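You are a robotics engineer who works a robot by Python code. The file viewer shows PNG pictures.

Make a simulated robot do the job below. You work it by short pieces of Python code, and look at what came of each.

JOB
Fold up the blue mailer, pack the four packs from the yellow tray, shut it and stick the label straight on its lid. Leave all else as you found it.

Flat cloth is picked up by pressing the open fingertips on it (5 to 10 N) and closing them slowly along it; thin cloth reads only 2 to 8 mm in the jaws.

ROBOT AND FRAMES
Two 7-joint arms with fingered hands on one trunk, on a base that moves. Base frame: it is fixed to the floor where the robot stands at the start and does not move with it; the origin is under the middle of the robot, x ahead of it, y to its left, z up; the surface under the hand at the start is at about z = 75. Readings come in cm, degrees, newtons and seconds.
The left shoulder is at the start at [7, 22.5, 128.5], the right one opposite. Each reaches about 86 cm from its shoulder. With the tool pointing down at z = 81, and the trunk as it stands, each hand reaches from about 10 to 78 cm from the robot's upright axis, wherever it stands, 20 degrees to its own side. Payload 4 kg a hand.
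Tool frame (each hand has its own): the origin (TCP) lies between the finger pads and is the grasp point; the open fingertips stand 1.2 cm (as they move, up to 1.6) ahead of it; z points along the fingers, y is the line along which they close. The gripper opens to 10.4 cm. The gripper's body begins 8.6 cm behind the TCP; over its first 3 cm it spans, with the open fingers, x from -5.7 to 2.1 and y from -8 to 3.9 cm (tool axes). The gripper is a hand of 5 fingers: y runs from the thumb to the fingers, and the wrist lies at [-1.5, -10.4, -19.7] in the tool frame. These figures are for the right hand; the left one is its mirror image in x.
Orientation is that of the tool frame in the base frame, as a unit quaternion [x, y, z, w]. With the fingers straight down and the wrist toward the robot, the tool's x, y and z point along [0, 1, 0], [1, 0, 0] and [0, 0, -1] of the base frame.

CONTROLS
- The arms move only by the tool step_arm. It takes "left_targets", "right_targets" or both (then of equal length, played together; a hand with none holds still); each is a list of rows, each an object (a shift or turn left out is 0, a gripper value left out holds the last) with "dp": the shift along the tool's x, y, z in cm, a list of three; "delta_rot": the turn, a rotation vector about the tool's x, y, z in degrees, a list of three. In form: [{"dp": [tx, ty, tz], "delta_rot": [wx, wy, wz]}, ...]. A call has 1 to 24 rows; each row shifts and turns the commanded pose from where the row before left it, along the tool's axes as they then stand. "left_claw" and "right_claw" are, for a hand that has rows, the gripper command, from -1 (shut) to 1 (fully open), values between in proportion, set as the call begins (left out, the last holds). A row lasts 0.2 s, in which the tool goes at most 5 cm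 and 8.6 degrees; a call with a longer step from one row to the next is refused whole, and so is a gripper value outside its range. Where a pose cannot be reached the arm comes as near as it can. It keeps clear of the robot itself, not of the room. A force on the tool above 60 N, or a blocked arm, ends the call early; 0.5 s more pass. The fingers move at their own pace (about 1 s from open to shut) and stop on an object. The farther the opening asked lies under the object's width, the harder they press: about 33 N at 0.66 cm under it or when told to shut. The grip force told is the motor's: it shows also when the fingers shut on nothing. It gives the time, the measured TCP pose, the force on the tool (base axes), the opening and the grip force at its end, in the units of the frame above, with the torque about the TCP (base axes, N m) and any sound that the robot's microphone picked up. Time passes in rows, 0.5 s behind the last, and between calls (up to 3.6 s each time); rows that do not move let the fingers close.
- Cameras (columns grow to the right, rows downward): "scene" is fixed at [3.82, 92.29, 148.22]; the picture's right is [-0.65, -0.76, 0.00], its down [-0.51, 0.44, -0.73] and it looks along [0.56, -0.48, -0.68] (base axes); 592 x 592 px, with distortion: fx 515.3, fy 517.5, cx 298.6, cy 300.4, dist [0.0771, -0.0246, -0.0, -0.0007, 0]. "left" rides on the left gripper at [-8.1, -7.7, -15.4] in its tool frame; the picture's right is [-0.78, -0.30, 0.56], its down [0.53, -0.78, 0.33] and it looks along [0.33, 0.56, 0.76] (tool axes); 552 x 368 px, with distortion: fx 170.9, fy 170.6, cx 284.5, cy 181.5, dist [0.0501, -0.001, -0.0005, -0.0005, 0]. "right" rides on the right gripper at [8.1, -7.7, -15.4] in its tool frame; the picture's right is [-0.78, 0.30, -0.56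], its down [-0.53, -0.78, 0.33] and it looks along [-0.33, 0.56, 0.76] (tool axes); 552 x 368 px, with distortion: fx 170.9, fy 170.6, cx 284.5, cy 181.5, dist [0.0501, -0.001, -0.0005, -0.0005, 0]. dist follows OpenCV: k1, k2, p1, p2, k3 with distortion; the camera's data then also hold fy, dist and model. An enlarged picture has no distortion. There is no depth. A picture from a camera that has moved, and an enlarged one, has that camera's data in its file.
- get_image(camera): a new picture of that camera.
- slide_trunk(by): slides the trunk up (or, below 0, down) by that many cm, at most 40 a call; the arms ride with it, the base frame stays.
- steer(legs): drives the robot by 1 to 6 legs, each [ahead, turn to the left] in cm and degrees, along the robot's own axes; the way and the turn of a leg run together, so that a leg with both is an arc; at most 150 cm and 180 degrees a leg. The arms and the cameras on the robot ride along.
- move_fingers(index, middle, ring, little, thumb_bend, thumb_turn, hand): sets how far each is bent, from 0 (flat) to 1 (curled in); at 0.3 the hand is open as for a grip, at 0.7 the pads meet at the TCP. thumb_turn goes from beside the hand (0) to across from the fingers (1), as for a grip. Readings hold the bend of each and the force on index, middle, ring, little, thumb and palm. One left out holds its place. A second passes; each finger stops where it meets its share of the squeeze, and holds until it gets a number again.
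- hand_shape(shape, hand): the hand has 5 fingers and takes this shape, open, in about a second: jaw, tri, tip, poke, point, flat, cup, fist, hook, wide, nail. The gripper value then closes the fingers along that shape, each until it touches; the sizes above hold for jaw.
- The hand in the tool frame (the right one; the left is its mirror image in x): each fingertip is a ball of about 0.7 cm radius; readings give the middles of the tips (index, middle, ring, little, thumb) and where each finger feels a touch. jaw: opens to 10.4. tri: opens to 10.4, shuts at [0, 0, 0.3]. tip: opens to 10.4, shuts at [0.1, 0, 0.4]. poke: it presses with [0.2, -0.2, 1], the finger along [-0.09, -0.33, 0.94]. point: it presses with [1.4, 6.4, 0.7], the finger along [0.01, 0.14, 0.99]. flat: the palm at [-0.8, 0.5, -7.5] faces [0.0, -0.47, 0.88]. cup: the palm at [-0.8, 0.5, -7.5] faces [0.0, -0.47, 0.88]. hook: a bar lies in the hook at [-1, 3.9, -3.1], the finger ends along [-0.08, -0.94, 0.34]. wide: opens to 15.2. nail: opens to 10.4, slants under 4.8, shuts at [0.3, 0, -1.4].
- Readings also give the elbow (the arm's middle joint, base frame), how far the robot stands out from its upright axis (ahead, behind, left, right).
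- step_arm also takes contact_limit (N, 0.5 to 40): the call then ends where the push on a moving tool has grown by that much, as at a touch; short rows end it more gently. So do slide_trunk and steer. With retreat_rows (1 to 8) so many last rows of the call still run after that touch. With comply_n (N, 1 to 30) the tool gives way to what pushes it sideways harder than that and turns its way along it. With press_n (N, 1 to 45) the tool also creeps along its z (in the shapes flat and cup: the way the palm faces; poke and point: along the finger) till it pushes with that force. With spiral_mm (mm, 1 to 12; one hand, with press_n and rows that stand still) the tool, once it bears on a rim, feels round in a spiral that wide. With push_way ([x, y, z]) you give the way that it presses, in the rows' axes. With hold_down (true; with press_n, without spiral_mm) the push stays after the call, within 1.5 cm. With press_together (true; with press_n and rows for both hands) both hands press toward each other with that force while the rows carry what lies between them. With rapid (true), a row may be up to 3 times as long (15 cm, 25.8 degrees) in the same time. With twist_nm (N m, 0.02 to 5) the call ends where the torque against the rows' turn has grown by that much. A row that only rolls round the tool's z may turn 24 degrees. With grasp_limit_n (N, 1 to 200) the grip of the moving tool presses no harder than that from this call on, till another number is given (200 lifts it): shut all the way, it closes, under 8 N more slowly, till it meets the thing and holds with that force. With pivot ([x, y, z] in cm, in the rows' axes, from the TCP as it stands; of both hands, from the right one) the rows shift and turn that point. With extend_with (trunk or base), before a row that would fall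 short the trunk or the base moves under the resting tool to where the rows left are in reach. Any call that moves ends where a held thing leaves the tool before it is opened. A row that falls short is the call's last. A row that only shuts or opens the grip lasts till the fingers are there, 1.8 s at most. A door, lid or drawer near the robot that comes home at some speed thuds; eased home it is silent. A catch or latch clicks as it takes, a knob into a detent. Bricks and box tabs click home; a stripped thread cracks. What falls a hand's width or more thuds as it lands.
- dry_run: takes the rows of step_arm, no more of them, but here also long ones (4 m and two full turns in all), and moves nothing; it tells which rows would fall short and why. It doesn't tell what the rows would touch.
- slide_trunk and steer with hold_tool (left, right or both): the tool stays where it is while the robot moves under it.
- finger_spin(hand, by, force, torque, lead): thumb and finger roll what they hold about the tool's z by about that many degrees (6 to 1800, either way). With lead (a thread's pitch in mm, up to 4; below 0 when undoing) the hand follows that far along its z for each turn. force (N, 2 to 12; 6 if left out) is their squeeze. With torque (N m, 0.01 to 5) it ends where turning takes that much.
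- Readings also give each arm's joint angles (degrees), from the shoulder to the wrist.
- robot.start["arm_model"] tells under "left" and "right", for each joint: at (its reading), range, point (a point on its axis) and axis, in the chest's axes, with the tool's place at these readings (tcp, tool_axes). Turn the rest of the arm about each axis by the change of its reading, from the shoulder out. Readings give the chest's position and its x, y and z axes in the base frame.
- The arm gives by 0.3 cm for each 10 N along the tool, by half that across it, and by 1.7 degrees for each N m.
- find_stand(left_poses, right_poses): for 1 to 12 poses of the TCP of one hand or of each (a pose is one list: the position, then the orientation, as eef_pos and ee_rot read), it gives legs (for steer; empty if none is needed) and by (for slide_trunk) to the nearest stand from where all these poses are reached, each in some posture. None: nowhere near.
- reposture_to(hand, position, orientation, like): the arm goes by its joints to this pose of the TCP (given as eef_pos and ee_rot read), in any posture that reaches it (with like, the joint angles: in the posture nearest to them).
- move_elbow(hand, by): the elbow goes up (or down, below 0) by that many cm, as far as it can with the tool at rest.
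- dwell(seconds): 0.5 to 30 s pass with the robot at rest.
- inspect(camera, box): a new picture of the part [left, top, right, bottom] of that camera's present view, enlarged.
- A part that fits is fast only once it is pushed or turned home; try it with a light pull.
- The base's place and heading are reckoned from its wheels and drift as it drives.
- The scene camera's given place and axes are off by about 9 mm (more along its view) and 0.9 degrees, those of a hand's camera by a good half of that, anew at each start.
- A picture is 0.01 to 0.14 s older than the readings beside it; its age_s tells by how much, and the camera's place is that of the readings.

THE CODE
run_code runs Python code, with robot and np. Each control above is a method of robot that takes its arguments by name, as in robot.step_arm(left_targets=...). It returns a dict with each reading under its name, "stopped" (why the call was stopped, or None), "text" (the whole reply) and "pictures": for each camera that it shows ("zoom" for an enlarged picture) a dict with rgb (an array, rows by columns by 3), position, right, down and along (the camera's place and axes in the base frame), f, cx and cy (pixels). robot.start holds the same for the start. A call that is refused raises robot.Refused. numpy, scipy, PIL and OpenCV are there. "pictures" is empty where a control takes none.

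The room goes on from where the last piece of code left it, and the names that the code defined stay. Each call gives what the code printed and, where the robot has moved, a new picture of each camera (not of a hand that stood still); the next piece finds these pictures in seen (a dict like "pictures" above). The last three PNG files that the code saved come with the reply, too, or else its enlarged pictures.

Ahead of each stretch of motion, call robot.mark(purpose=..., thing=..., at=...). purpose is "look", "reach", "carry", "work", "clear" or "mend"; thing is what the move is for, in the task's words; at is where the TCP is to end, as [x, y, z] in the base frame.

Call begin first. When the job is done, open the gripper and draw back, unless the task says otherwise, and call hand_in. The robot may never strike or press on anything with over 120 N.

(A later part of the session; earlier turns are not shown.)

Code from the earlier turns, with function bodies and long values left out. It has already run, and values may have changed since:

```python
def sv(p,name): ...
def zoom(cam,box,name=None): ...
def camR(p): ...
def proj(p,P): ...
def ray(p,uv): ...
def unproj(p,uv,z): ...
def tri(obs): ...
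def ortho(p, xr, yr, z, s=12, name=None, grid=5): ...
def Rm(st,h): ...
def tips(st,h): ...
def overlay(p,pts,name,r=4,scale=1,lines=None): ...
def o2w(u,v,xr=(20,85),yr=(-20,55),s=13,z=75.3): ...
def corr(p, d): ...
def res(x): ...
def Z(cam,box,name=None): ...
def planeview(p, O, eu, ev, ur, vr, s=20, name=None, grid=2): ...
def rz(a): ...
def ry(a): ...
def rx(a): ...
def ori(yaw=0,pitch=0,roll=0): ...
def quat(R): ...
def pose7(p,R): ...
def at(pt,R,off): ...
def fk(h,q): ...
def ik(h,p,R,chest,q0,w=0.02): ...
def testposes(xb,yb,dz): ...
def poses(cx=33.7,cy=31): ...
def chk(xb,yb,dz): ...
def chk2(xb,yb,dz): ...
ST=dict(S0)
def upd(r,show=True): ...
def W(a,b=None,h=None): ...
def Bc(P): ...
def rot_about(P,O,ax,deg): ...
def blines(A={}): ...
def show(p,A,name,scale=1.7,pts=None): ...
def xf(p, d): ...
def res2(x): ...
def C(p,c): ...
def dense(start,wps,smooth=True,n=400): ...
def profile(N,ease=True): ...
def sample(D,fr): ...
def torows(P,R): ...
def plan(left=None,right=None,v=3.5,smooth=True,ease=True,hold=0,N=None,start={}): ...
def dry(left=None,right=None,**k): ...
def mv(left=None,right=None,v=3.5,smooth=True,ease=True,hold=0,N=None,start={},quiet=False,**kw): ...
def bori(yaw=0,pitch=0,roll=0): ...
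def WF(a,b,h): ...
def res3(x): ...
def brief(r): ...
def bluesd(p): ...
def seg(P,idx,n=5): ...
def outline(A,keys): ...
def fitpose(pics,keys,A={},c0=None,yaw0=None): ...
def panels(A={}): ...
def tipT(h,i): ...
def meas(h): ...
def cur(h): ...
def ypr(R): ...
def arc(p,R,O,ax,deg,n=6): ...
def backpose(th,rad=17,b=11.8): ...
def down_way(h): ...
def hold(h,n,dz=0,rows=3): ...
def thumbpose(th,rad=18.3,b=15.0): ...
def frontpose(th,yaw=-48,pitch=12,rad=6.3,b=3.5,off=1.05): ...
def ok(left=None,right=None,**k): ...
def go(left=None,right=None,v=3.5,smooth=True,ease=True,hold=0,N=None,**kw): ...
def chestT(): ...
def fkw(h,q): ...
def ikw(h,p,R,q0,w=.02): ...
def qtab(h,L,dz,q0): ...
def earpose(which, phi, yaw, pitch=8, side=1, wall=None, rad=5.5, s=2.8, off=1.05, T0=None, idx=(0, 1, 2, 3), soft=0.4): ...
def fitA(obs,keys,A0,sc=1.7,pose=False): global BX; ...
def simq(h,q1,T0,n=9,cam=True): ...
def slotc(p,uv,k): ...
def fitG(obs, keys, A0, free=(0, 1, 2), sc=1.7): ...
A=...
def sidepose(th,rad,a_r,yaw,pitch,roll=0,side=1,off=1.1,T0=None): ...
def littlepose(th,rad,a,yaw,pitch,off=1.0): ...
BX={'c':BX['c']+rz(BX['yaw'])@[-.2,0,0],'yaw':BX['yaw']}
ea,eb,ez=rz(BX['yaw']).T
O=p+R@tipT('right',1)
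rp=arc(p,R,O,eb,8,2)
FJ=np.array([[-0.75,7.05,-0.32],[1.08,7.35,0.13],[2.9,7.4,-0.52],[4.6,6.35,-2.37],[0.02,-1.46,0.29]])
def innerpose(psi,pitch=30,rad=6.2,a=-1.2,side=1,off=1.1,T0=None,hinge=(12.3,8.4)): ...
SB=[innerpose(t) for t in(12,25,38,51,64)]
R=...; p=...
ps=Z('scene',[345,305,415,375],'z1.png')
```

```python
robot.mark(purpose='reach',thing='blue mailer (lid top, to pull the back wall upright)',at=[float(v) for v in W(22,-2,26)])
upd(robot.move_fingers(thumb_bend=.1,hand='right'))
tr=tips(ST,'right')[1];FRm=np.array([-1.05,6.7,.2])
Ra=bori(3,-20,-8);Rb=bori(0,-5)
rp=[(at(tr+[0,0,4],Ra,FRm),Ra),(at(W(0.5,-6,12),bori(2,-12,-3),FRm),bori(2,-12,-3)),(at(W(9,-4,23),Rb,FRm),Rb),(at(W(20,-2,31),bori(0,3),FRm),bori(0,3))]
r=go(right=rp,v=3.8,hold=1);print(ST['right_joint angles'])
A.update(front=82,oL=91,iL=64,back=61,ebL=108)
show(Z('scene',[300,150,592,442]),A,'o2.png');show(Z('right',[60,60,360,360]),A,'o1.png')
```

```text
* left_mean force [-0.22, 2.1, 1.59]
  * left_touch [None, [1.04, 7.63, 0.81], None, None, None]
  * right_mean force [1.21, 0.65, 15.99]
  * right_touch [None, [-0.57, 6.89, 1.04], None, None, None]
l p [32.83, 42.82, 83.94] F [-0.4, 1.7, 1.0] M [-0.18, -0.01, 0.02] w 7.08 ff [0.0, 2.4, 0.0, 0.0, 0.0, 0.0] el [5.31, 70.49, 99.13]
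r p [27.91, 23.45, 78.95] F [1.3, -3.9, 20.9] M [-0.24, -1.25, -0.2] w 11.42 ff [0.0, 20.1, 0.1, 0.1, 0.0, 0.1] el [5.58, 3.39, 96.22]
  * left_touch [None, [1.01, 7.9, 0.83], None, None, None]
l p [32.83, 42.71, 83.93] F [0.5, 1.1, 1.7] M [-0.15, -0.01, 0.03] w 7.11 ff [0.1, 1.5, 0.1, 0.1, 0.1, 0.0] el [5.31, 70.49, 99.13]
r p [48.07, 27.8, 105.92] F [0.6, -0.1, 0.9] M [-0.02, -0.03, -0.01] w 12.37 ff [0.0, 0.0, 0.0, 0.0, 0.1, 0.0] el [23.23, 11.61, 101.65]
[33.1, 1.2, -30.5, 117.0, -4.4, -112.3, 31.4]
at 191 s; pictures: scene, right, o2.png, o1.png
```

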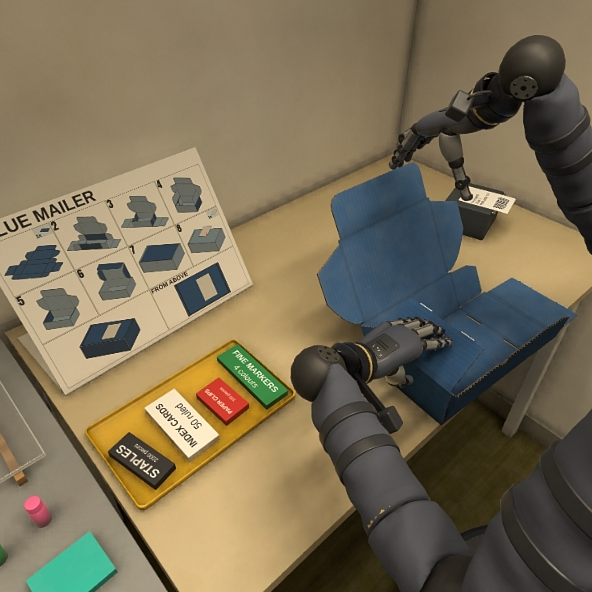

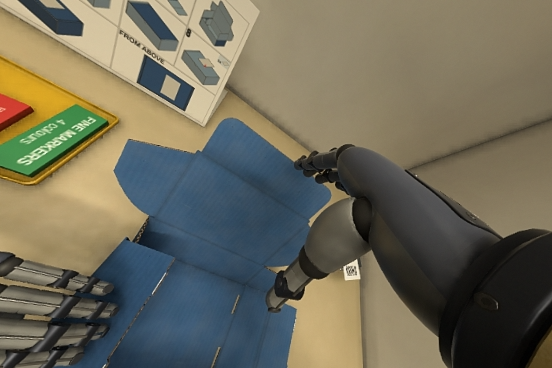

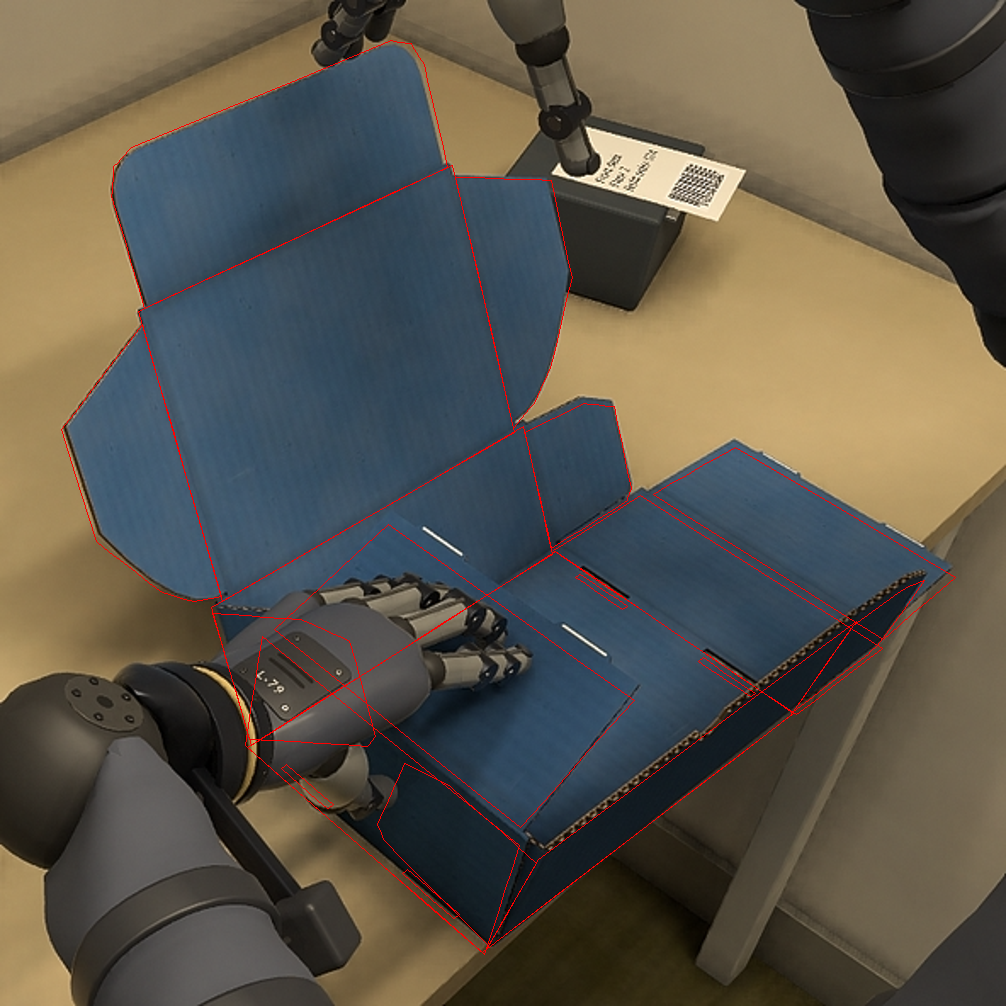

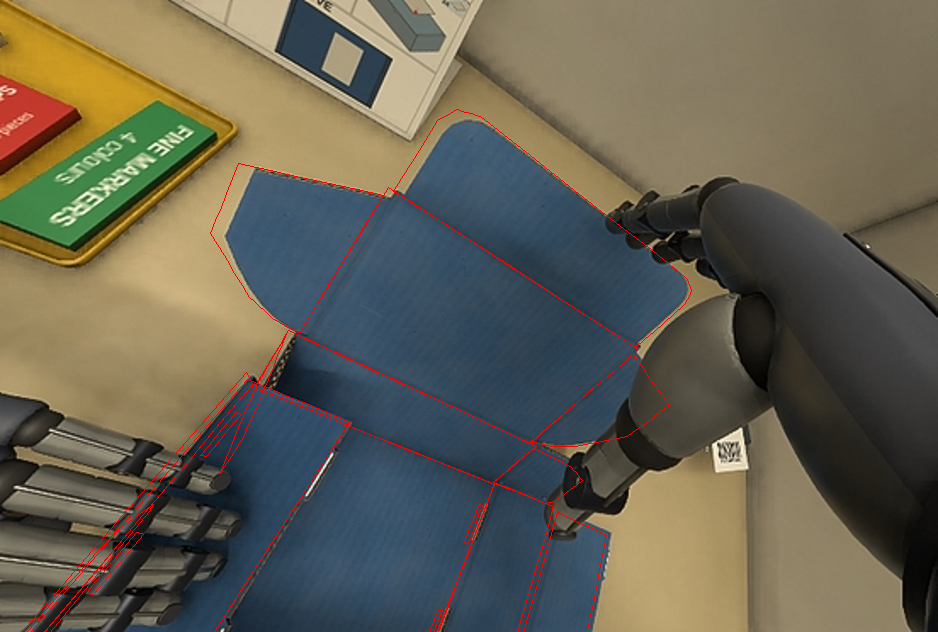

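```python
BX={'c':BX['c']+rz(BX['yaw'])@[0.05,-.35,0],'yaw':BX['yaw']}
upd(robot.move_fingers(index=.55,middle=.55,ring=.55,little=.5,hand='right'),False);print(ST['right_fingertips'])
HK=tipT('right',1)
def hookpose(th,pitch,rad=29,off=1.1,b=-2):
    t=np.radians(th);R=bori(0,pitch)
    return at(W(8.1+rad*np.cos(t)+off*np.sin(t),b,rad*np.sin(t)-off*np.cos(t)),R,HK),R
rp=[(at(W(23,-2,30.5),bori(0,10),HK),bori(0,10)),(at(W(26.2,-2,28),bori(0,12),HK),bori(0,12)),hookpose(59,12,29,1.6)]
rp2=[hookpose(t,pp) for t,pp in((63,12),(70,13),(78,15),(86,17))]
print(ok(right=rp+rp2,v=2.5))
r=go(right=rp,v=3,quiet=True)
robot.mark(purpose='work',thing='blue mailer (pull the back wall upright)',at=[float(v) for v in rp2[-1][0]])
r=go(right=rp2,v=1.3,hold=2);print(ST['right_joint angles'])
A.update(front=85,oL=91,iL=64,back=87,ebL=90)
show(Z('scene',[300,150,592,442]),A,'o2.png');show(Z('right',[60,60,360,360]),A,'o1.png')
```

```text
[[0.6, 2.64, 0.37], [-1.06, 2.62, 0.37], [-2.83, 2.77, 0.08], [-4.18, 3.6, -1.2], [-1.17, -7.24, -0.49]]
True
  * left_mean force [0.05, 0.48, 1.47]
  * left_touch [None, [1.01, 7.94, 0.85], None, None, None]
  * right_mean force [0.01, -0.32, -0.03]
l p [32.85, 42.69, 83.91] F [0.4, 1.1, 2.2] M [-0.11, -0.03, -0.01] w 7.11 ff [0.0, 1.7, 0.1, 0.0, 0.0, 0.0] el [5.29, 70.04, 98.96]
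r p [43.29, 27.49, 103.57] F [0.5, -0.4, 0.8] M [-0.01, 0.0, 0.05] w 8.66 ff [0.0, 0.0, 0.2, 0.0, 0.1, 0.0] el [19.5, 3.5, 100.36]
[26.8, 16.0, -48.4, 131.5, -12.6, -103.9, 49.1]
at 197 s; pictures: scene, right, o2.png, o1.png
```

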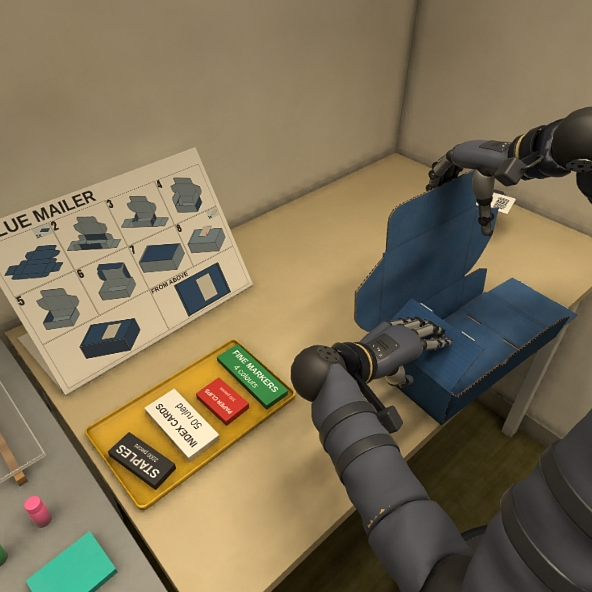

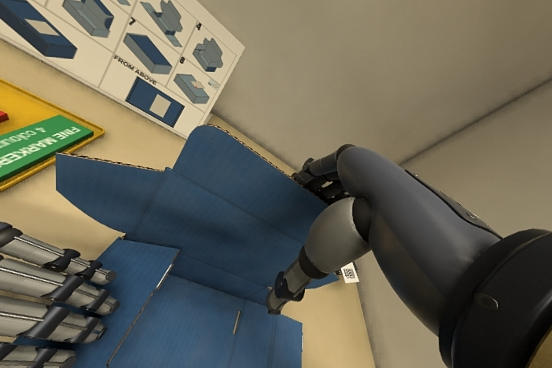

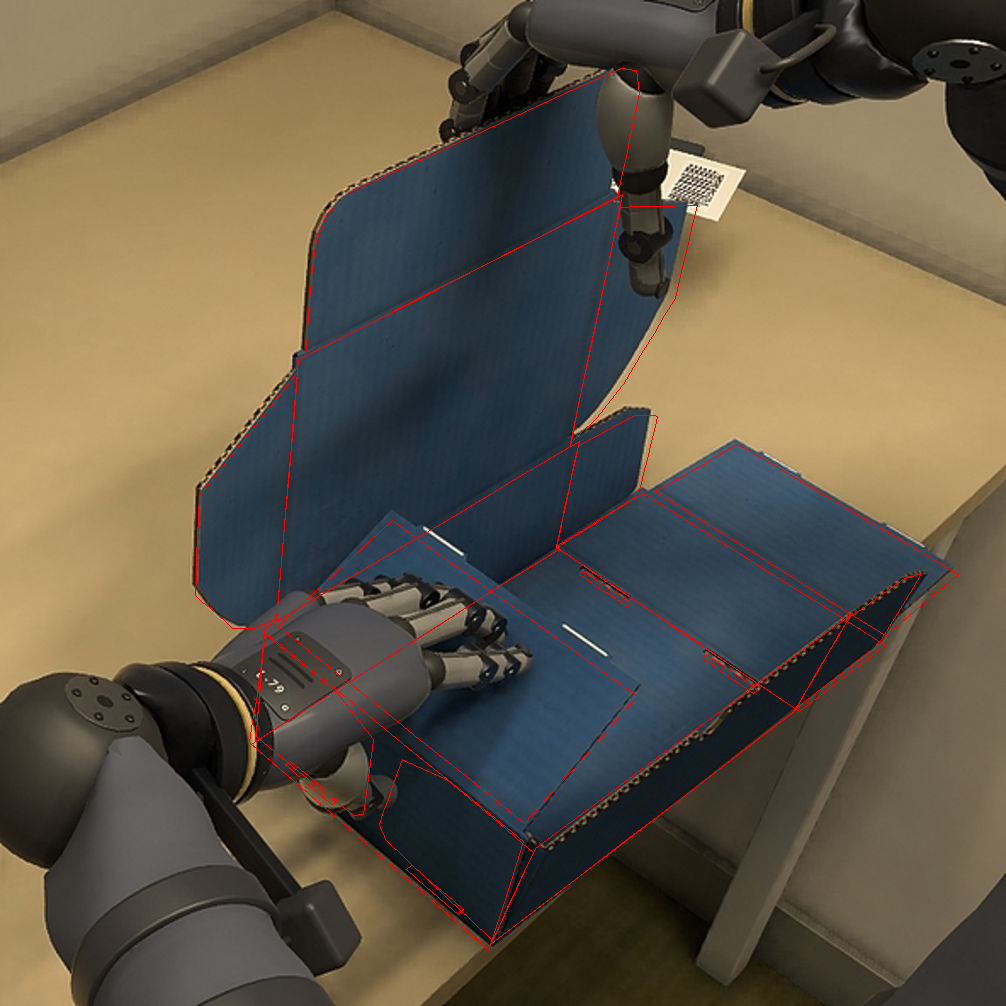

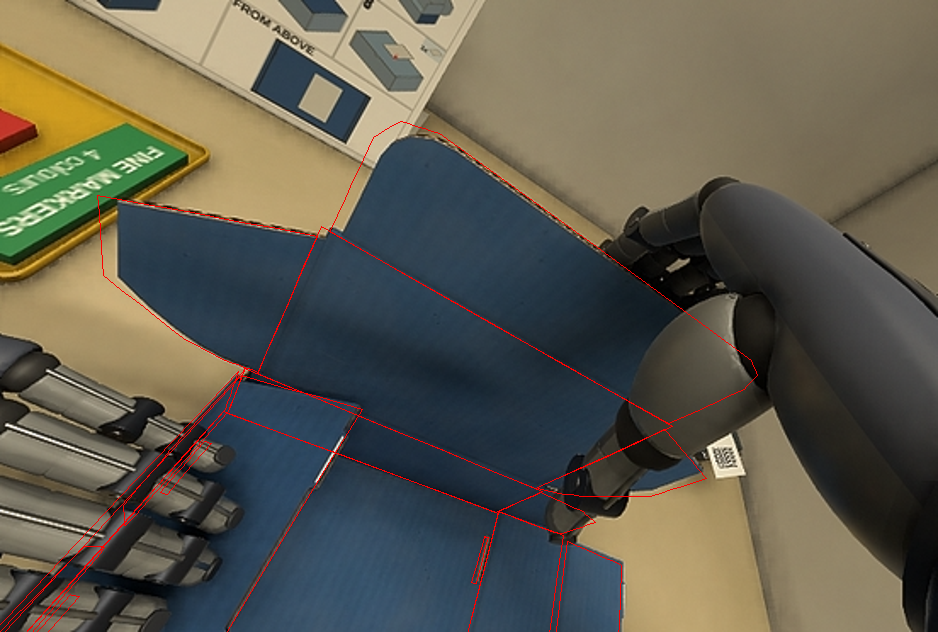

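```python
def thumbat(pitch,h,b=13.7,a=-2.25,side=1,T=None):
    R=bori(-90*side,pitch);T=FJ[4]*[side,1,1] if T is None else T
    return at(W(a,side*b,h),R,T),R
SC=[innerpose(76),thumbat(29,5.6),thumbat(21,5.1),thumbat(13,4.8)]
for p,R in SC: print(Bc(p+FJ@R.T)[[1,4]].ravel())
robot.mark(purpose='work',thing='blue mailer (roll the left inner wall down to its slots)',at=[float(v) for v in thumbat(3,3.6)[0]])
r=go(left=SC,v=.9,hold=2);print(Bc(tips(ST,'left')))
A.update(oL=90,iL=112)
show(Z('scene',[330,270,510,450]),A,'o2.png');show(Z('right',[20,168,260,368]),A,'o1.png')
```

```text
[-1.2   6.55 10.97 -2.26 14.1   6.42]
[-1.19  6.07 10.01 -2.25 13.7   5.6 ]
[-1.19  5.53  8.41 -2.25 13.7   5.1 ]
[-1.19  5.15  6.94 -2.25 13.7   4.8 ]
  * left_mean force [0.61, 0.62, 2.4]
  * left_touch [None, [1.11, 7.12, 0.69], None, None, None]
  * right_mean force [0.52, 0.08, -0.32]
l p [32.85, 41.0, 80.85] F [-0.5, 0.5, 2.4] M [-0.15, -0.01, -0.01] w 7.11 ff [0.0, 2.0, 0.0, 0.0, 0.1, 0.0] el [6.56, 69.54, 98.78]
r p [43.3, 27.49, 103.58] F [-0.2, -0.2, 0.5] M [-0.03, 0.0, 0.01] w 8.65 ff [0.0, 0.0, 0.0, 0.1, 0.0, 0.1] el [19.5, 3.5, 100.36]
[[-2.98  5.4   7.57]
 [-1.12  4.87  7.1 ]
 [ 0.66  5.18  7.8 ]
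 [ 2.4   6.57  9.4 ]
 [-2.23 13.57  4.93]]
at 201 s; pictures: scene, left, o2.png, o1.png
```

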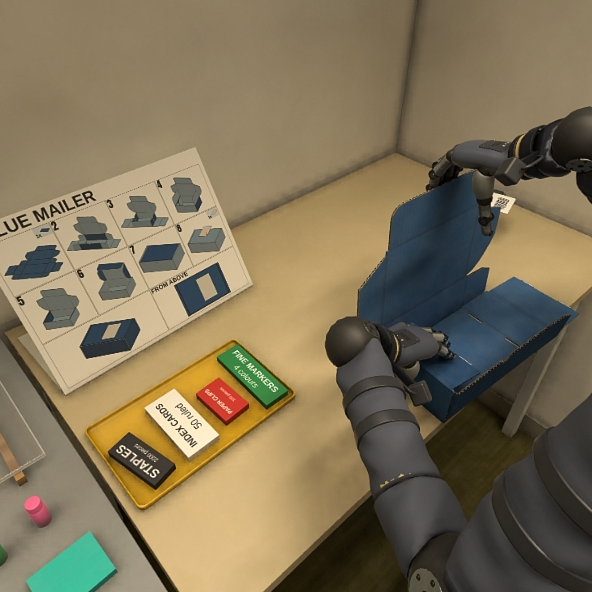

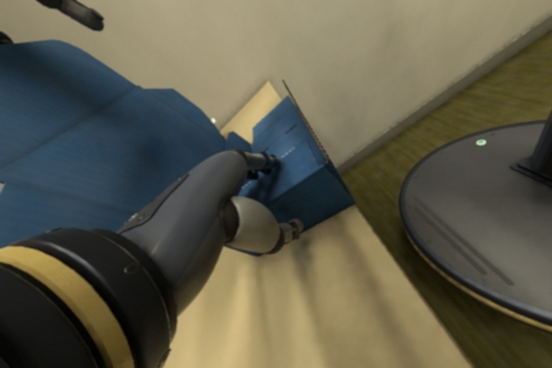

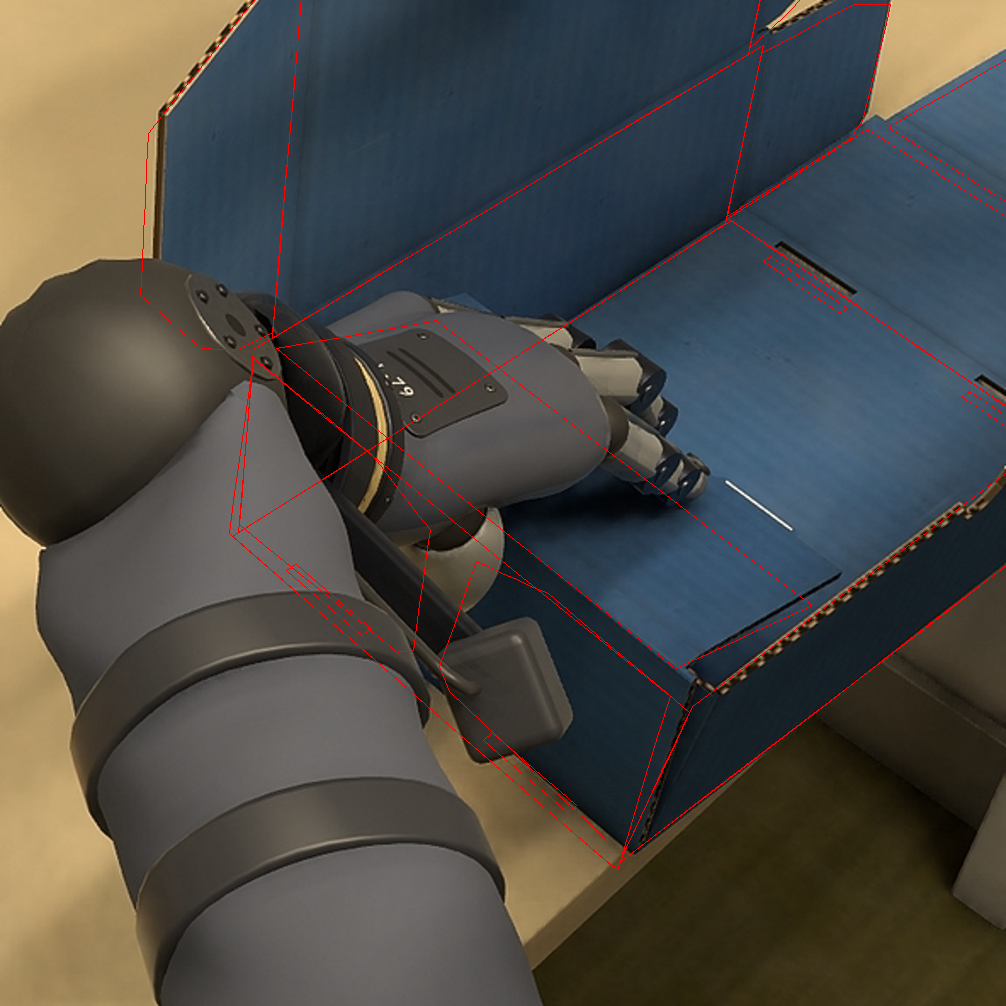

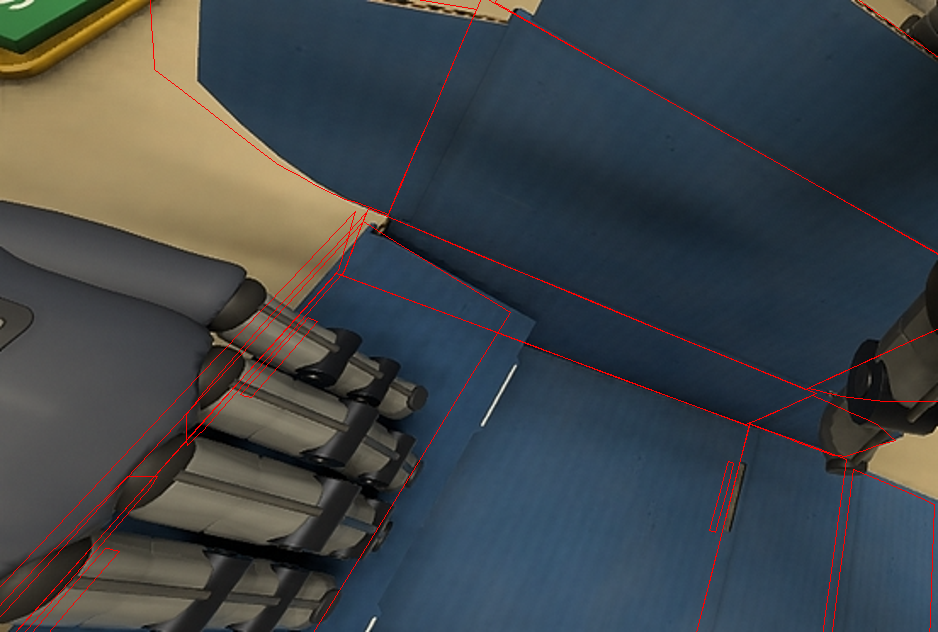

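```python
BX={'c':BX['c']+rz(BX['yaw'])@[0,-.7,0],'yaw':BX['yaw']}
r=upd(robot.move_fingers(index=.42,middle=.42,ring=.42,little=.4,hand='left'));print(Bc(tips(ST,'left')))
r=go(left=[thumbat(8,4.2),thumbat(3,3.7)],v=.9,hold=2);print(Bc(tips(ST,'left')))
A.update(oL=90,iL=140)
show(Z('scene',[330,270,510,450]),A,'o2.png');show(Z('right',[20,168,260,368]),A,'o1.png')
```

```text
* left_mean force [0.11, -0.38, 1.44]
  * left_touch [None, [1.15, 4.23, 0.98], None, None, [0.01, -0.72, 0.46]]
  * right_mean force [0.04, 0.11, 0.22]
l p [32.86, 41.08, 80.68] F [0.1, 0.2, 1.7] M [-0.06, -0.01, -0.02] w 5.58 ff [0.0, 2.8, 0.1, 0.1, 3.9, 0.0] el [6.83, 69.61, 98.98]
r p [43.28, 27.5, 103.6] F [0.0, 0.6, 0.1] M [0.0, 0.01, 0.01] w 8.65 ff [0.0, 0.1, 0.1, 0.1, 0.0, 0.0] el [19.5, 3.5, 100.36]
[[-2.86  7.26  6.44]
 [-1.09  8.48  5.84]
 [ 0.67  8.38  6.46]
 [ 2.01  8.79  7.81]
 [-2.27 14.21  4.7 ]]
STOPPED stopped in row 3 (left hand): the held thing left the tool; the commanded pose is now the measured one
  * left_touch [None, [1.06, 3.89, 0.96], None, None, [0.07, -0.73, 0.53]]
  * stopped in row 3 (left hand) the held thing left the tool; the commanded pose is now the measured one
l p [32.8, 40.89, 80.67] F [-0.2, 0.2, 0.0] M [-0.08, 0.02, -0.04] w 5.75 ff [0.1, 2.2, 0.1, 0.0, 2.1, 0.0] el [7.04, 69.55, 98.79]
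r p [43.29, 27.5, 103.57] F [-0.7, -0.5, 0.0] M [-0.01, 0.01, -0.02] w 8.66 ff [0.0, 0.1, 0.0, 0.0, 0.0, 0.0] el [19.5, 3.5, 100.36]
[[-2.93  7.06  6.35]
 [-1.25  8.45  5.67]
 [ 0.47  8.49  6.19]
 [ 1.95  8.56  7.73]
 [-2.32 14.16  4.75]]
at 204 s; pictures: scene, left, o2.png, o1.png
```

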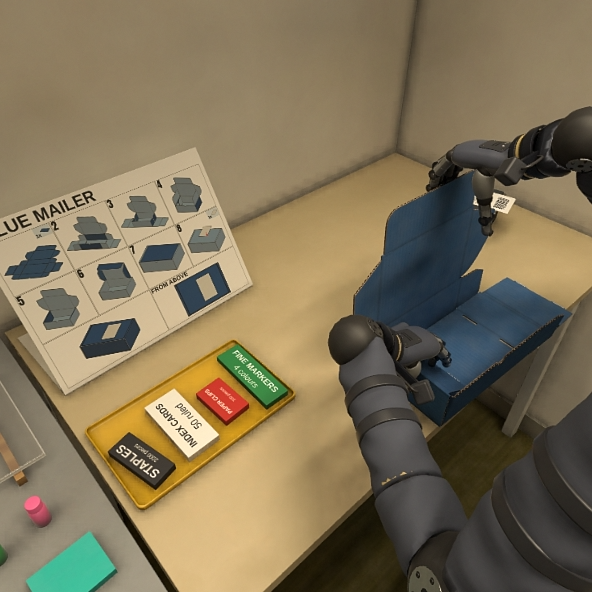

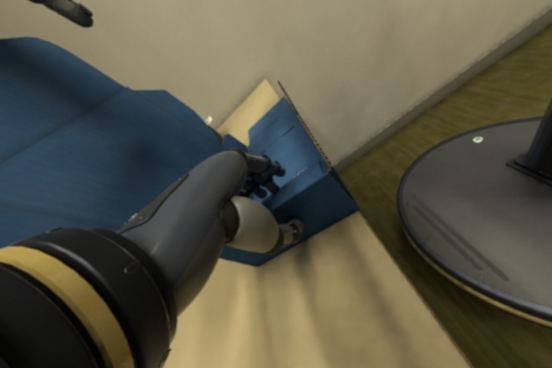

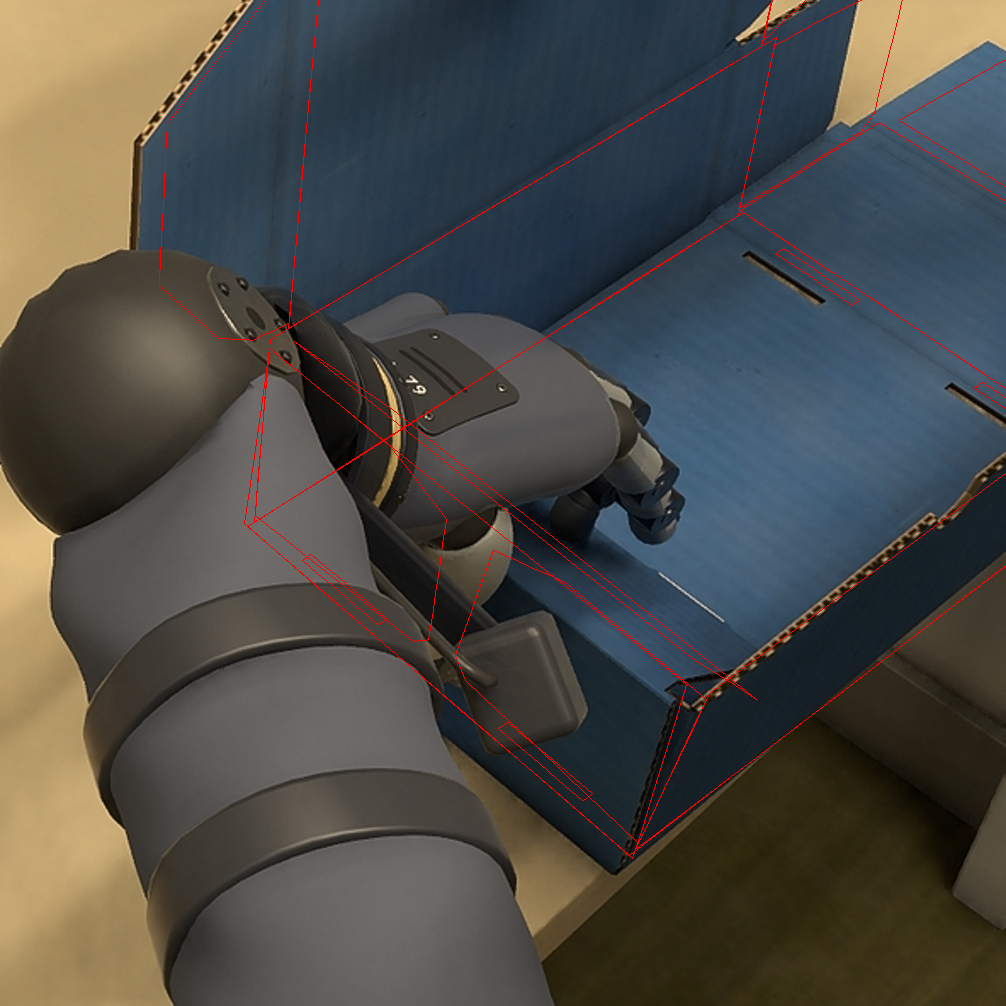

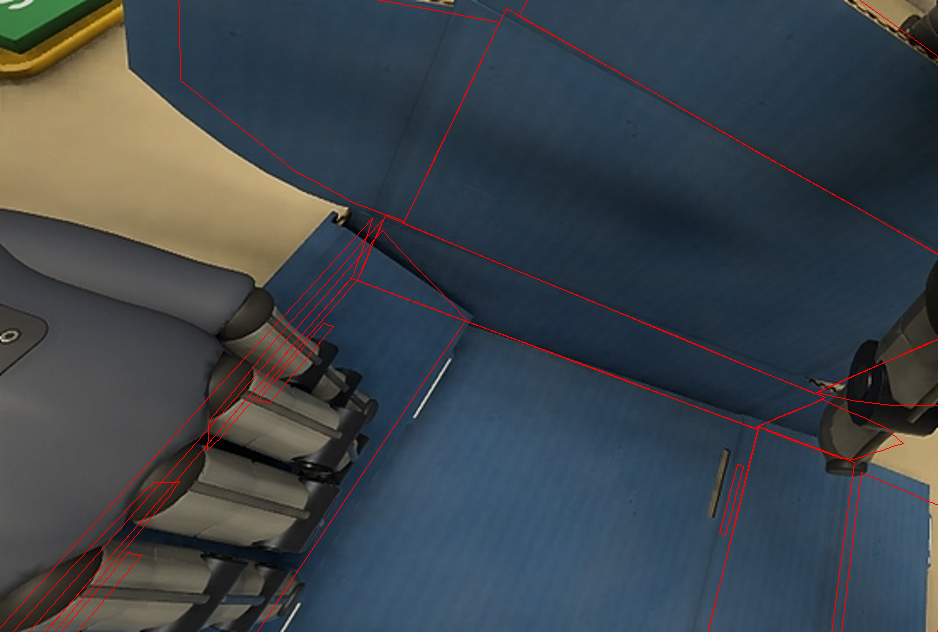

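```python
r=go(left=[thumbat(8,4.1,14.16),thumbat(2,3.5,14.16)],v=.9,hold=1);print(Bc(tips(ST,'left')))
if r['stopped']: r=go(left=[thumbat(2,3.5,14.16)],v=.9,hold=1)
show(Z('right',[20,168,260,368]),A,'o1.png')
```

```text
* left_touch [None, [1.05, 3.76, 0.77], None, None, [-0.1, -0.04, -0.06]]
l p [32.8, 40.95, 79.29] F [-1.0, 1.4, 3.8] M [-0.05, -0.01, 0.01] w 4.91 ff [0.0, 2.4, 0.0, 0.0, 3.0, 0.0] el [8.2, 68.75, 98.58]
r p [43.28, 27.5, 103.59] F [-0.2, 0.2, 0.0] M [-0.01, 0.02, 0.01] w 8.66 ff [0.0, 0.1, 0.1, 0.1, 0.1, 0.0] el [19.5, 3.5, 100.36]
[[-2.88  7.03  3.88]
 [-1.22  8.54  3.48]
 [ 0.5   8.49  4.01]
 [ 1.98  8.29  5.55]
 [-2.42 13.51  4.1 ]]
at 206 s; pictures: scene, left, o1.png
```

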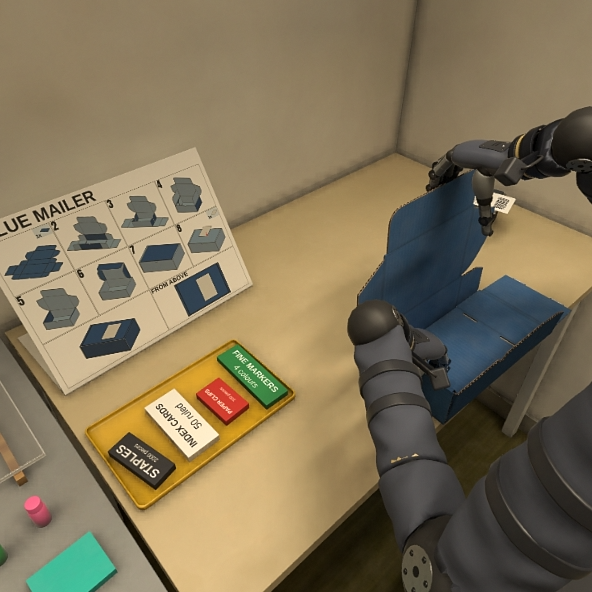

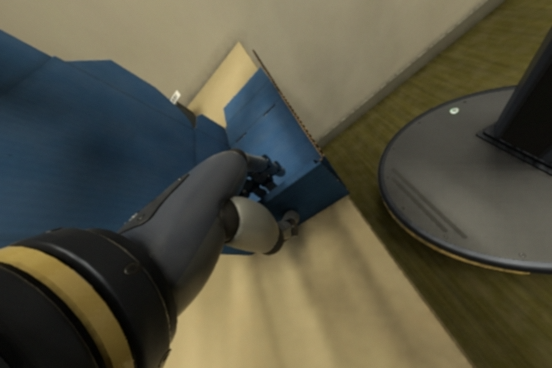

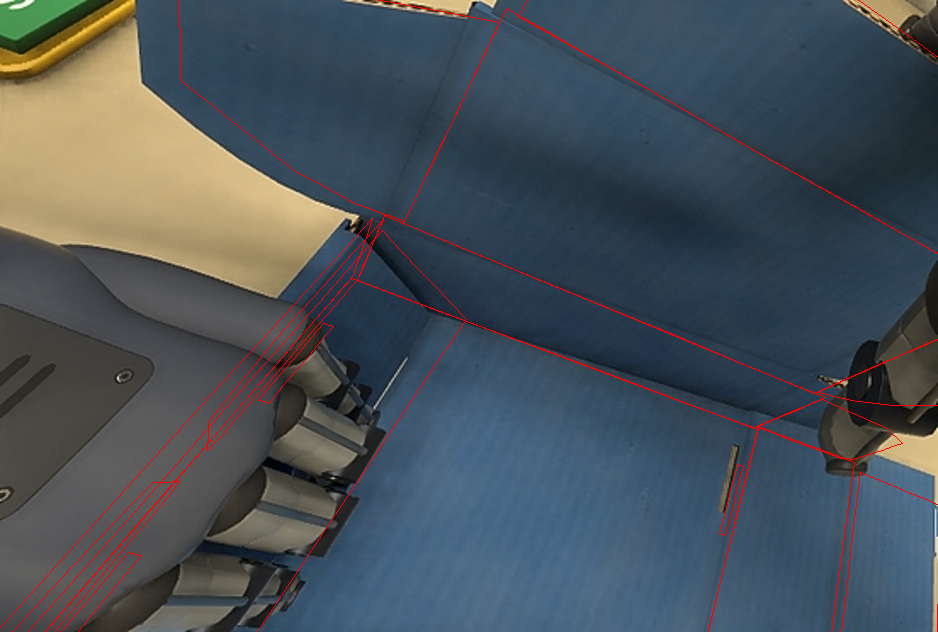

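```python
import inspect as _i
from PIL import Image
ps={}
for c in ['scene','left','right']:
    r=robot.get_image(camera=c); ps[c]=r['pictures'][c]
    Image.fromarray(ps[c]['rgb']).resize((ps[c]['rgb'].shape[1]*2,ps[c]['rgb'].shape[0]*2),Image.LANCZOS).save(f'/tmp/s_{c}.png')
print(r['text'])
```

```text
taken
at 206 s; pictures: s_scene.png, s_left.png, s_right.png
```

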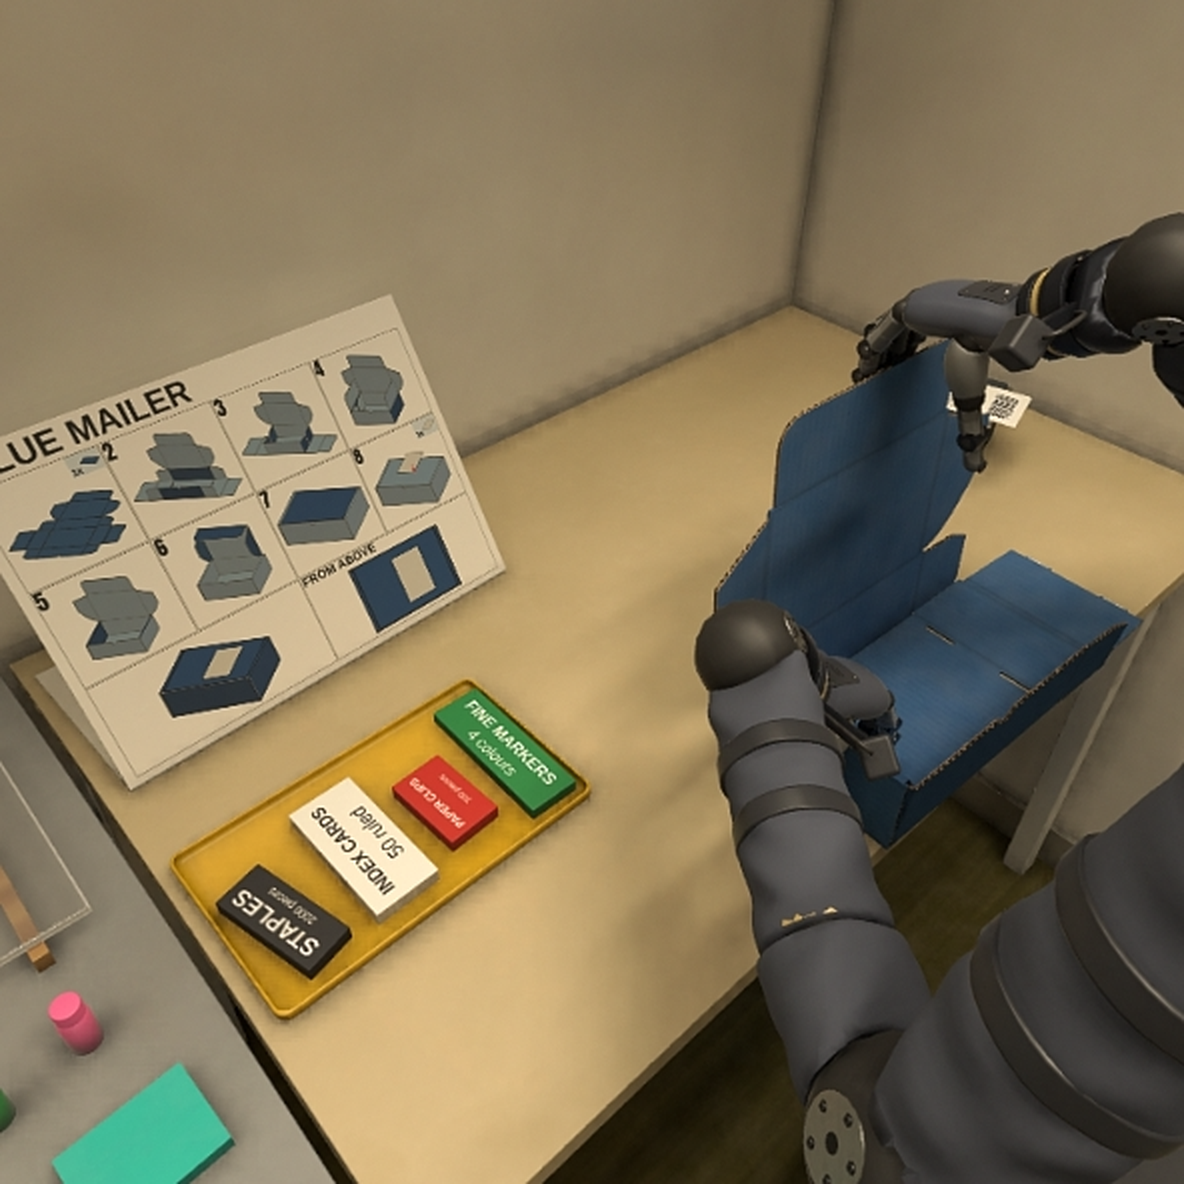

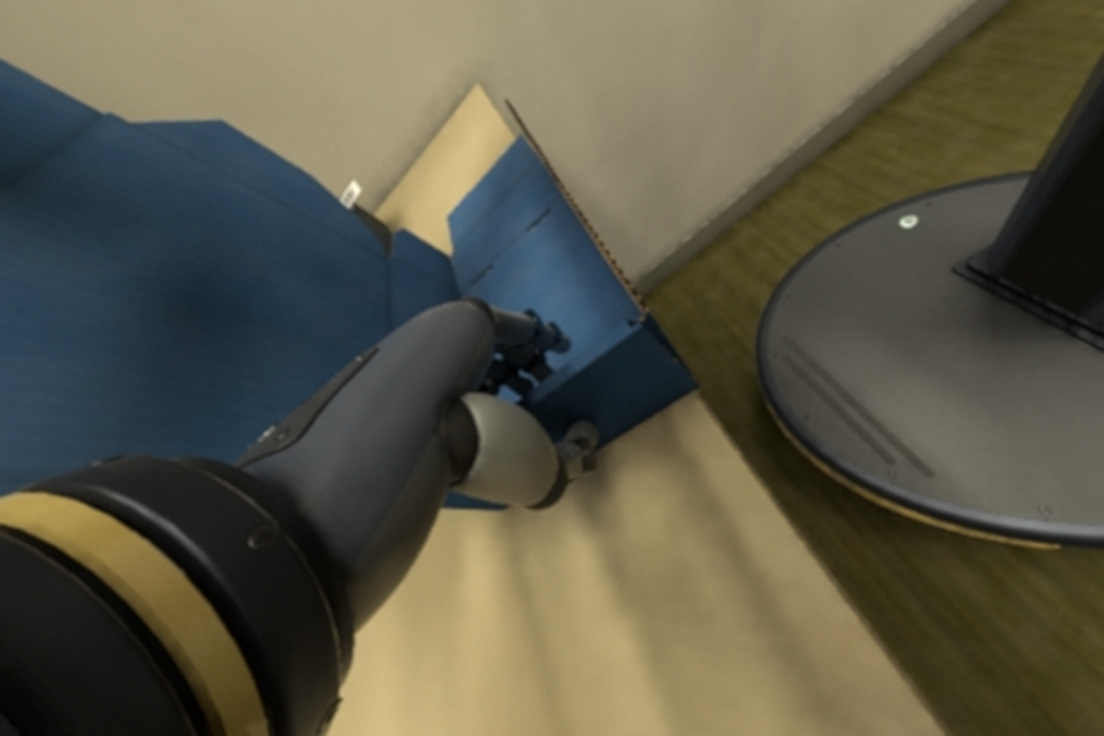

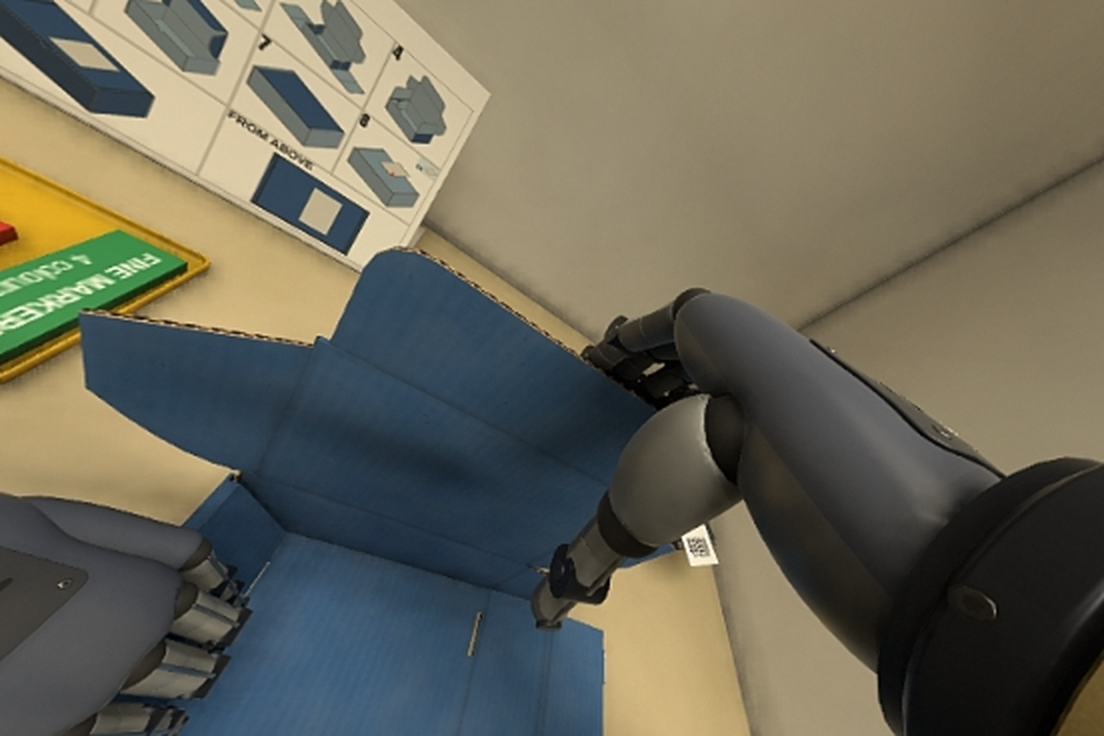

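```python
for k in ['left_eef_pos','left_ee_rot','left_ft_force','left_bend','left_finger forces','left_fingertips','left_joint angles','left_elbow','right_eef_pos','right_bend','right_finger forces','right_ft_force','left_shape','right_shape']: print(k,ST[k])
print(np.round([Bc(t) for t in tips(ST,'left')],2))
zl=Z('left',[220,120,370,250],'/tmp/zl.png')
zr=Z('right',[60,210,220,368],'/tmp/zr.png')
zs=Z('scene',[380,260,592,440],'/tmp/zs.png')
```

```text
left_eef_pos [32.8, 40.95, 79.29]
left_ee_rot [1.0, -0.014, 0.002, 0.016]
left_ft_force [-1.0, 1.4, 3.8]
left_bend [0.32, 0.42, 0.42, 0.4, 0.65, 1.0]
left_finger forces [0.0, 2.4, 0.0, 0.0, 3.0, 0.0]
left_fingertips [[-0.61, 5.83, 0.29], [1.06, 4.32, 0.65], [2.78, 4.39, 0.13], [4.26, 4.65, -1.39], [-0.12, -0.64, -0.13]]
left_joint angles [9.2, 25.0, -35.1, 100.5, -120.9, 72.6, 118.3]
left_elbow [8.2, 68.75, 98.58]
right_eef_pos [43.28, 27.5, 103.59]
right_bend [0.55, 0.55, 0.55, 0.5, 0.08, 1.0]
right_finger forces [0.0, 0.1, 0.1, 0.1, 0.1, 0.0]
right_ft_force [-0.2, 0.2, 0.0]
left_shape fingers
right_shape fingers
[[-2.88  7.03  3.88]
 [-1.22  8.54  3.48]
 [ 0.5   8.49  4.01]
 [ 1.98  8.29  5.55]
 [-2.42 13.51  4.1 ]]
at 206 s; pictures: zl.png, zr.png, zs.png
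```

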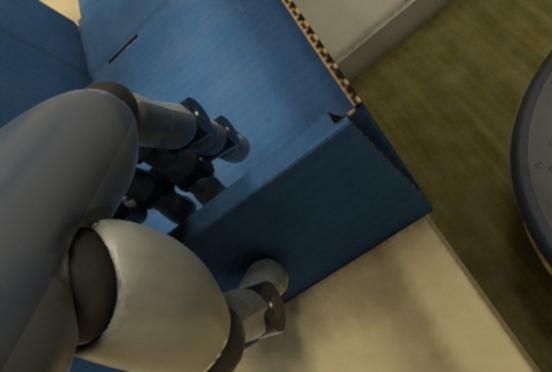

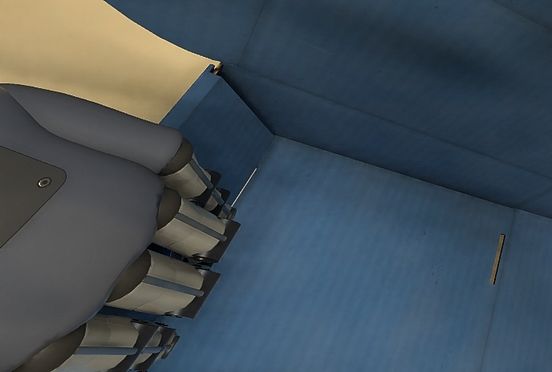

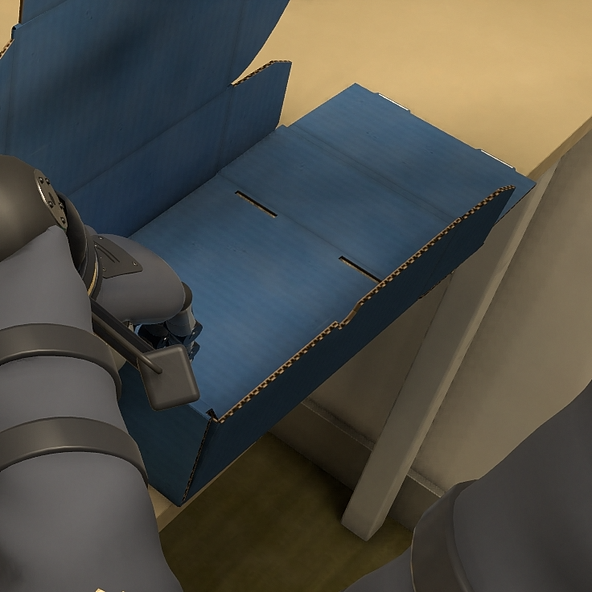

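```python
robot.mark(purpose='work',thing='left inner wall of the blue mailer',at=ST['left_eef_pos'])
r=robot.move_fingers(index=0.66,middle=0.66,ring=0.6,little=0.55,hand='left');upd(r)
print(r['text'])
print(np.round([Bc(t) for t in tips(ST,'left')],2))
zl=Z('left',[220,120,370,250],'/tmp/zl.png')
zr=Z('right',[60,210,220,368],'/tmp/zr.png')
zs=Z('scene',[380,260,592,440],'/tmp/zs.png')
```

```text
* left_mean force [0.04, 0.1, 1.41]
  * left_touch [[-0.55, 1.31, 0.57], [1.15, 1.11, 0.21], None, None, [0.17, -1.17, 0.38]]
  * right_mean force [-0.04, -0.07, 0.01]
l p [32.73, 40.8, 79.12] F [0.3, -0.4, -0.8] M [-0.03, -0.04, 0.07] w 2.04 ff [8.9, 0.4, 0.0, 0.1, 9.9, 0.0] el [8.4, 68.55, 98.79]
r p [43.31, 27.48, 103.59] F [-0.6, 0.4, 0.8] M [0.03, 0.0, 0.0] w 8.66 ff [0.1, 0.0, 0.0, 0.0, 0.0, 0.0] el [19.5, 3.5, 100.36]
clock: 207.3
left_eef_pos: [32.73, 40.8, 79.12]
left_ee_rot: [1.0, -0.014, 0.001, 0.014]
left_ft_force: [0.3, -0.4, -0.8]
left_mean force: [0.04, 0.1, 1.41]
left_moment: [-0.03, -0.04, 0.07]
left_gripper_width: 2.04
left_finger_force: 9.5
left_shape: fingers
left_bend: [0.61, 0.64, 0.62, 0.44, 0.64, 1.0]
left_finger forces: [8.9, 0.4, 0.0, 0.1, 9.9, 0.0]
left_fingertips: [[-0.63, 1.75, 0.52], [1.04, 1.65, 0.04], [2.75, 1.85, 0.0], [4.66, 4.21, -1.22], [0.02, -1.76, 0.24]]
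left_touch: [[-0.55, 1.31, 0.57], [1.15, 1.11, 0.21], -, -, [0.17, -1.17, 0.38]]
left_joint angles: [9.2, 24.9, -35.2, 100.2, -121.2, 72.6, 118.4]
left_elbow: [8.4, 68.55, 98.79]
right_eef_pos: [43.31, 27.48, 103.59]
right_ee_rot: [0.711, 0.688, 0.101, 0.107]
right_ft_force: [-0.6, 0.4, 0.8]
right_mean force: [-0.04, -0.07, 0.01]
right_moment: [0.03, 0.0, 0.0]
right_gripper_width: 8.66
right_finger_force: 0.0
right_shape: fingers
right_bend: [0.55, 0.55, 0.55, 0.5, 0.08, 1.0]
right_finger forces: [0.1, 0.0, 0.0, 0.0, 0.0, 0.0]
right_fingertips: [[0.63, 2.56, 0.37], [-1.06, 2.62, 0.37], [-2.83, 2.67, -0.01], [-4.18, 3.6, -1.2], [-1.08, -7.37, -0.68]]
right_joint angles: [26.8, 16.0, -48.3, 131.5, -12.5, -104.0, 49.0]
right_elbow: [19.5, 3.5, 100.36]
trunk travel left (down, up): [-78.0, 16.0]
robot x, y, heading: [-4.37, 32.81, 1.5]
stands out: [52.2, 27.0, 43.1, 37.8]
chest position: [-3.91, 32.95, 128.54]
chest axes: [[0.9995, 0.0306, -0.0001], [-0.0306, 0.9995, 0.0], [0.0001, 0.0, 1.0]]
[[-2.98 10.95  3.35]
 [-1.31 11.07  3.83]
 [ 0.4  10.88  3.88]
 [ 2.31  8.56  5.17]
 [-2.35 14.47  3.53]]
at 207 s; pictures: scene, left, zl.png, zr.png, zs.png
```

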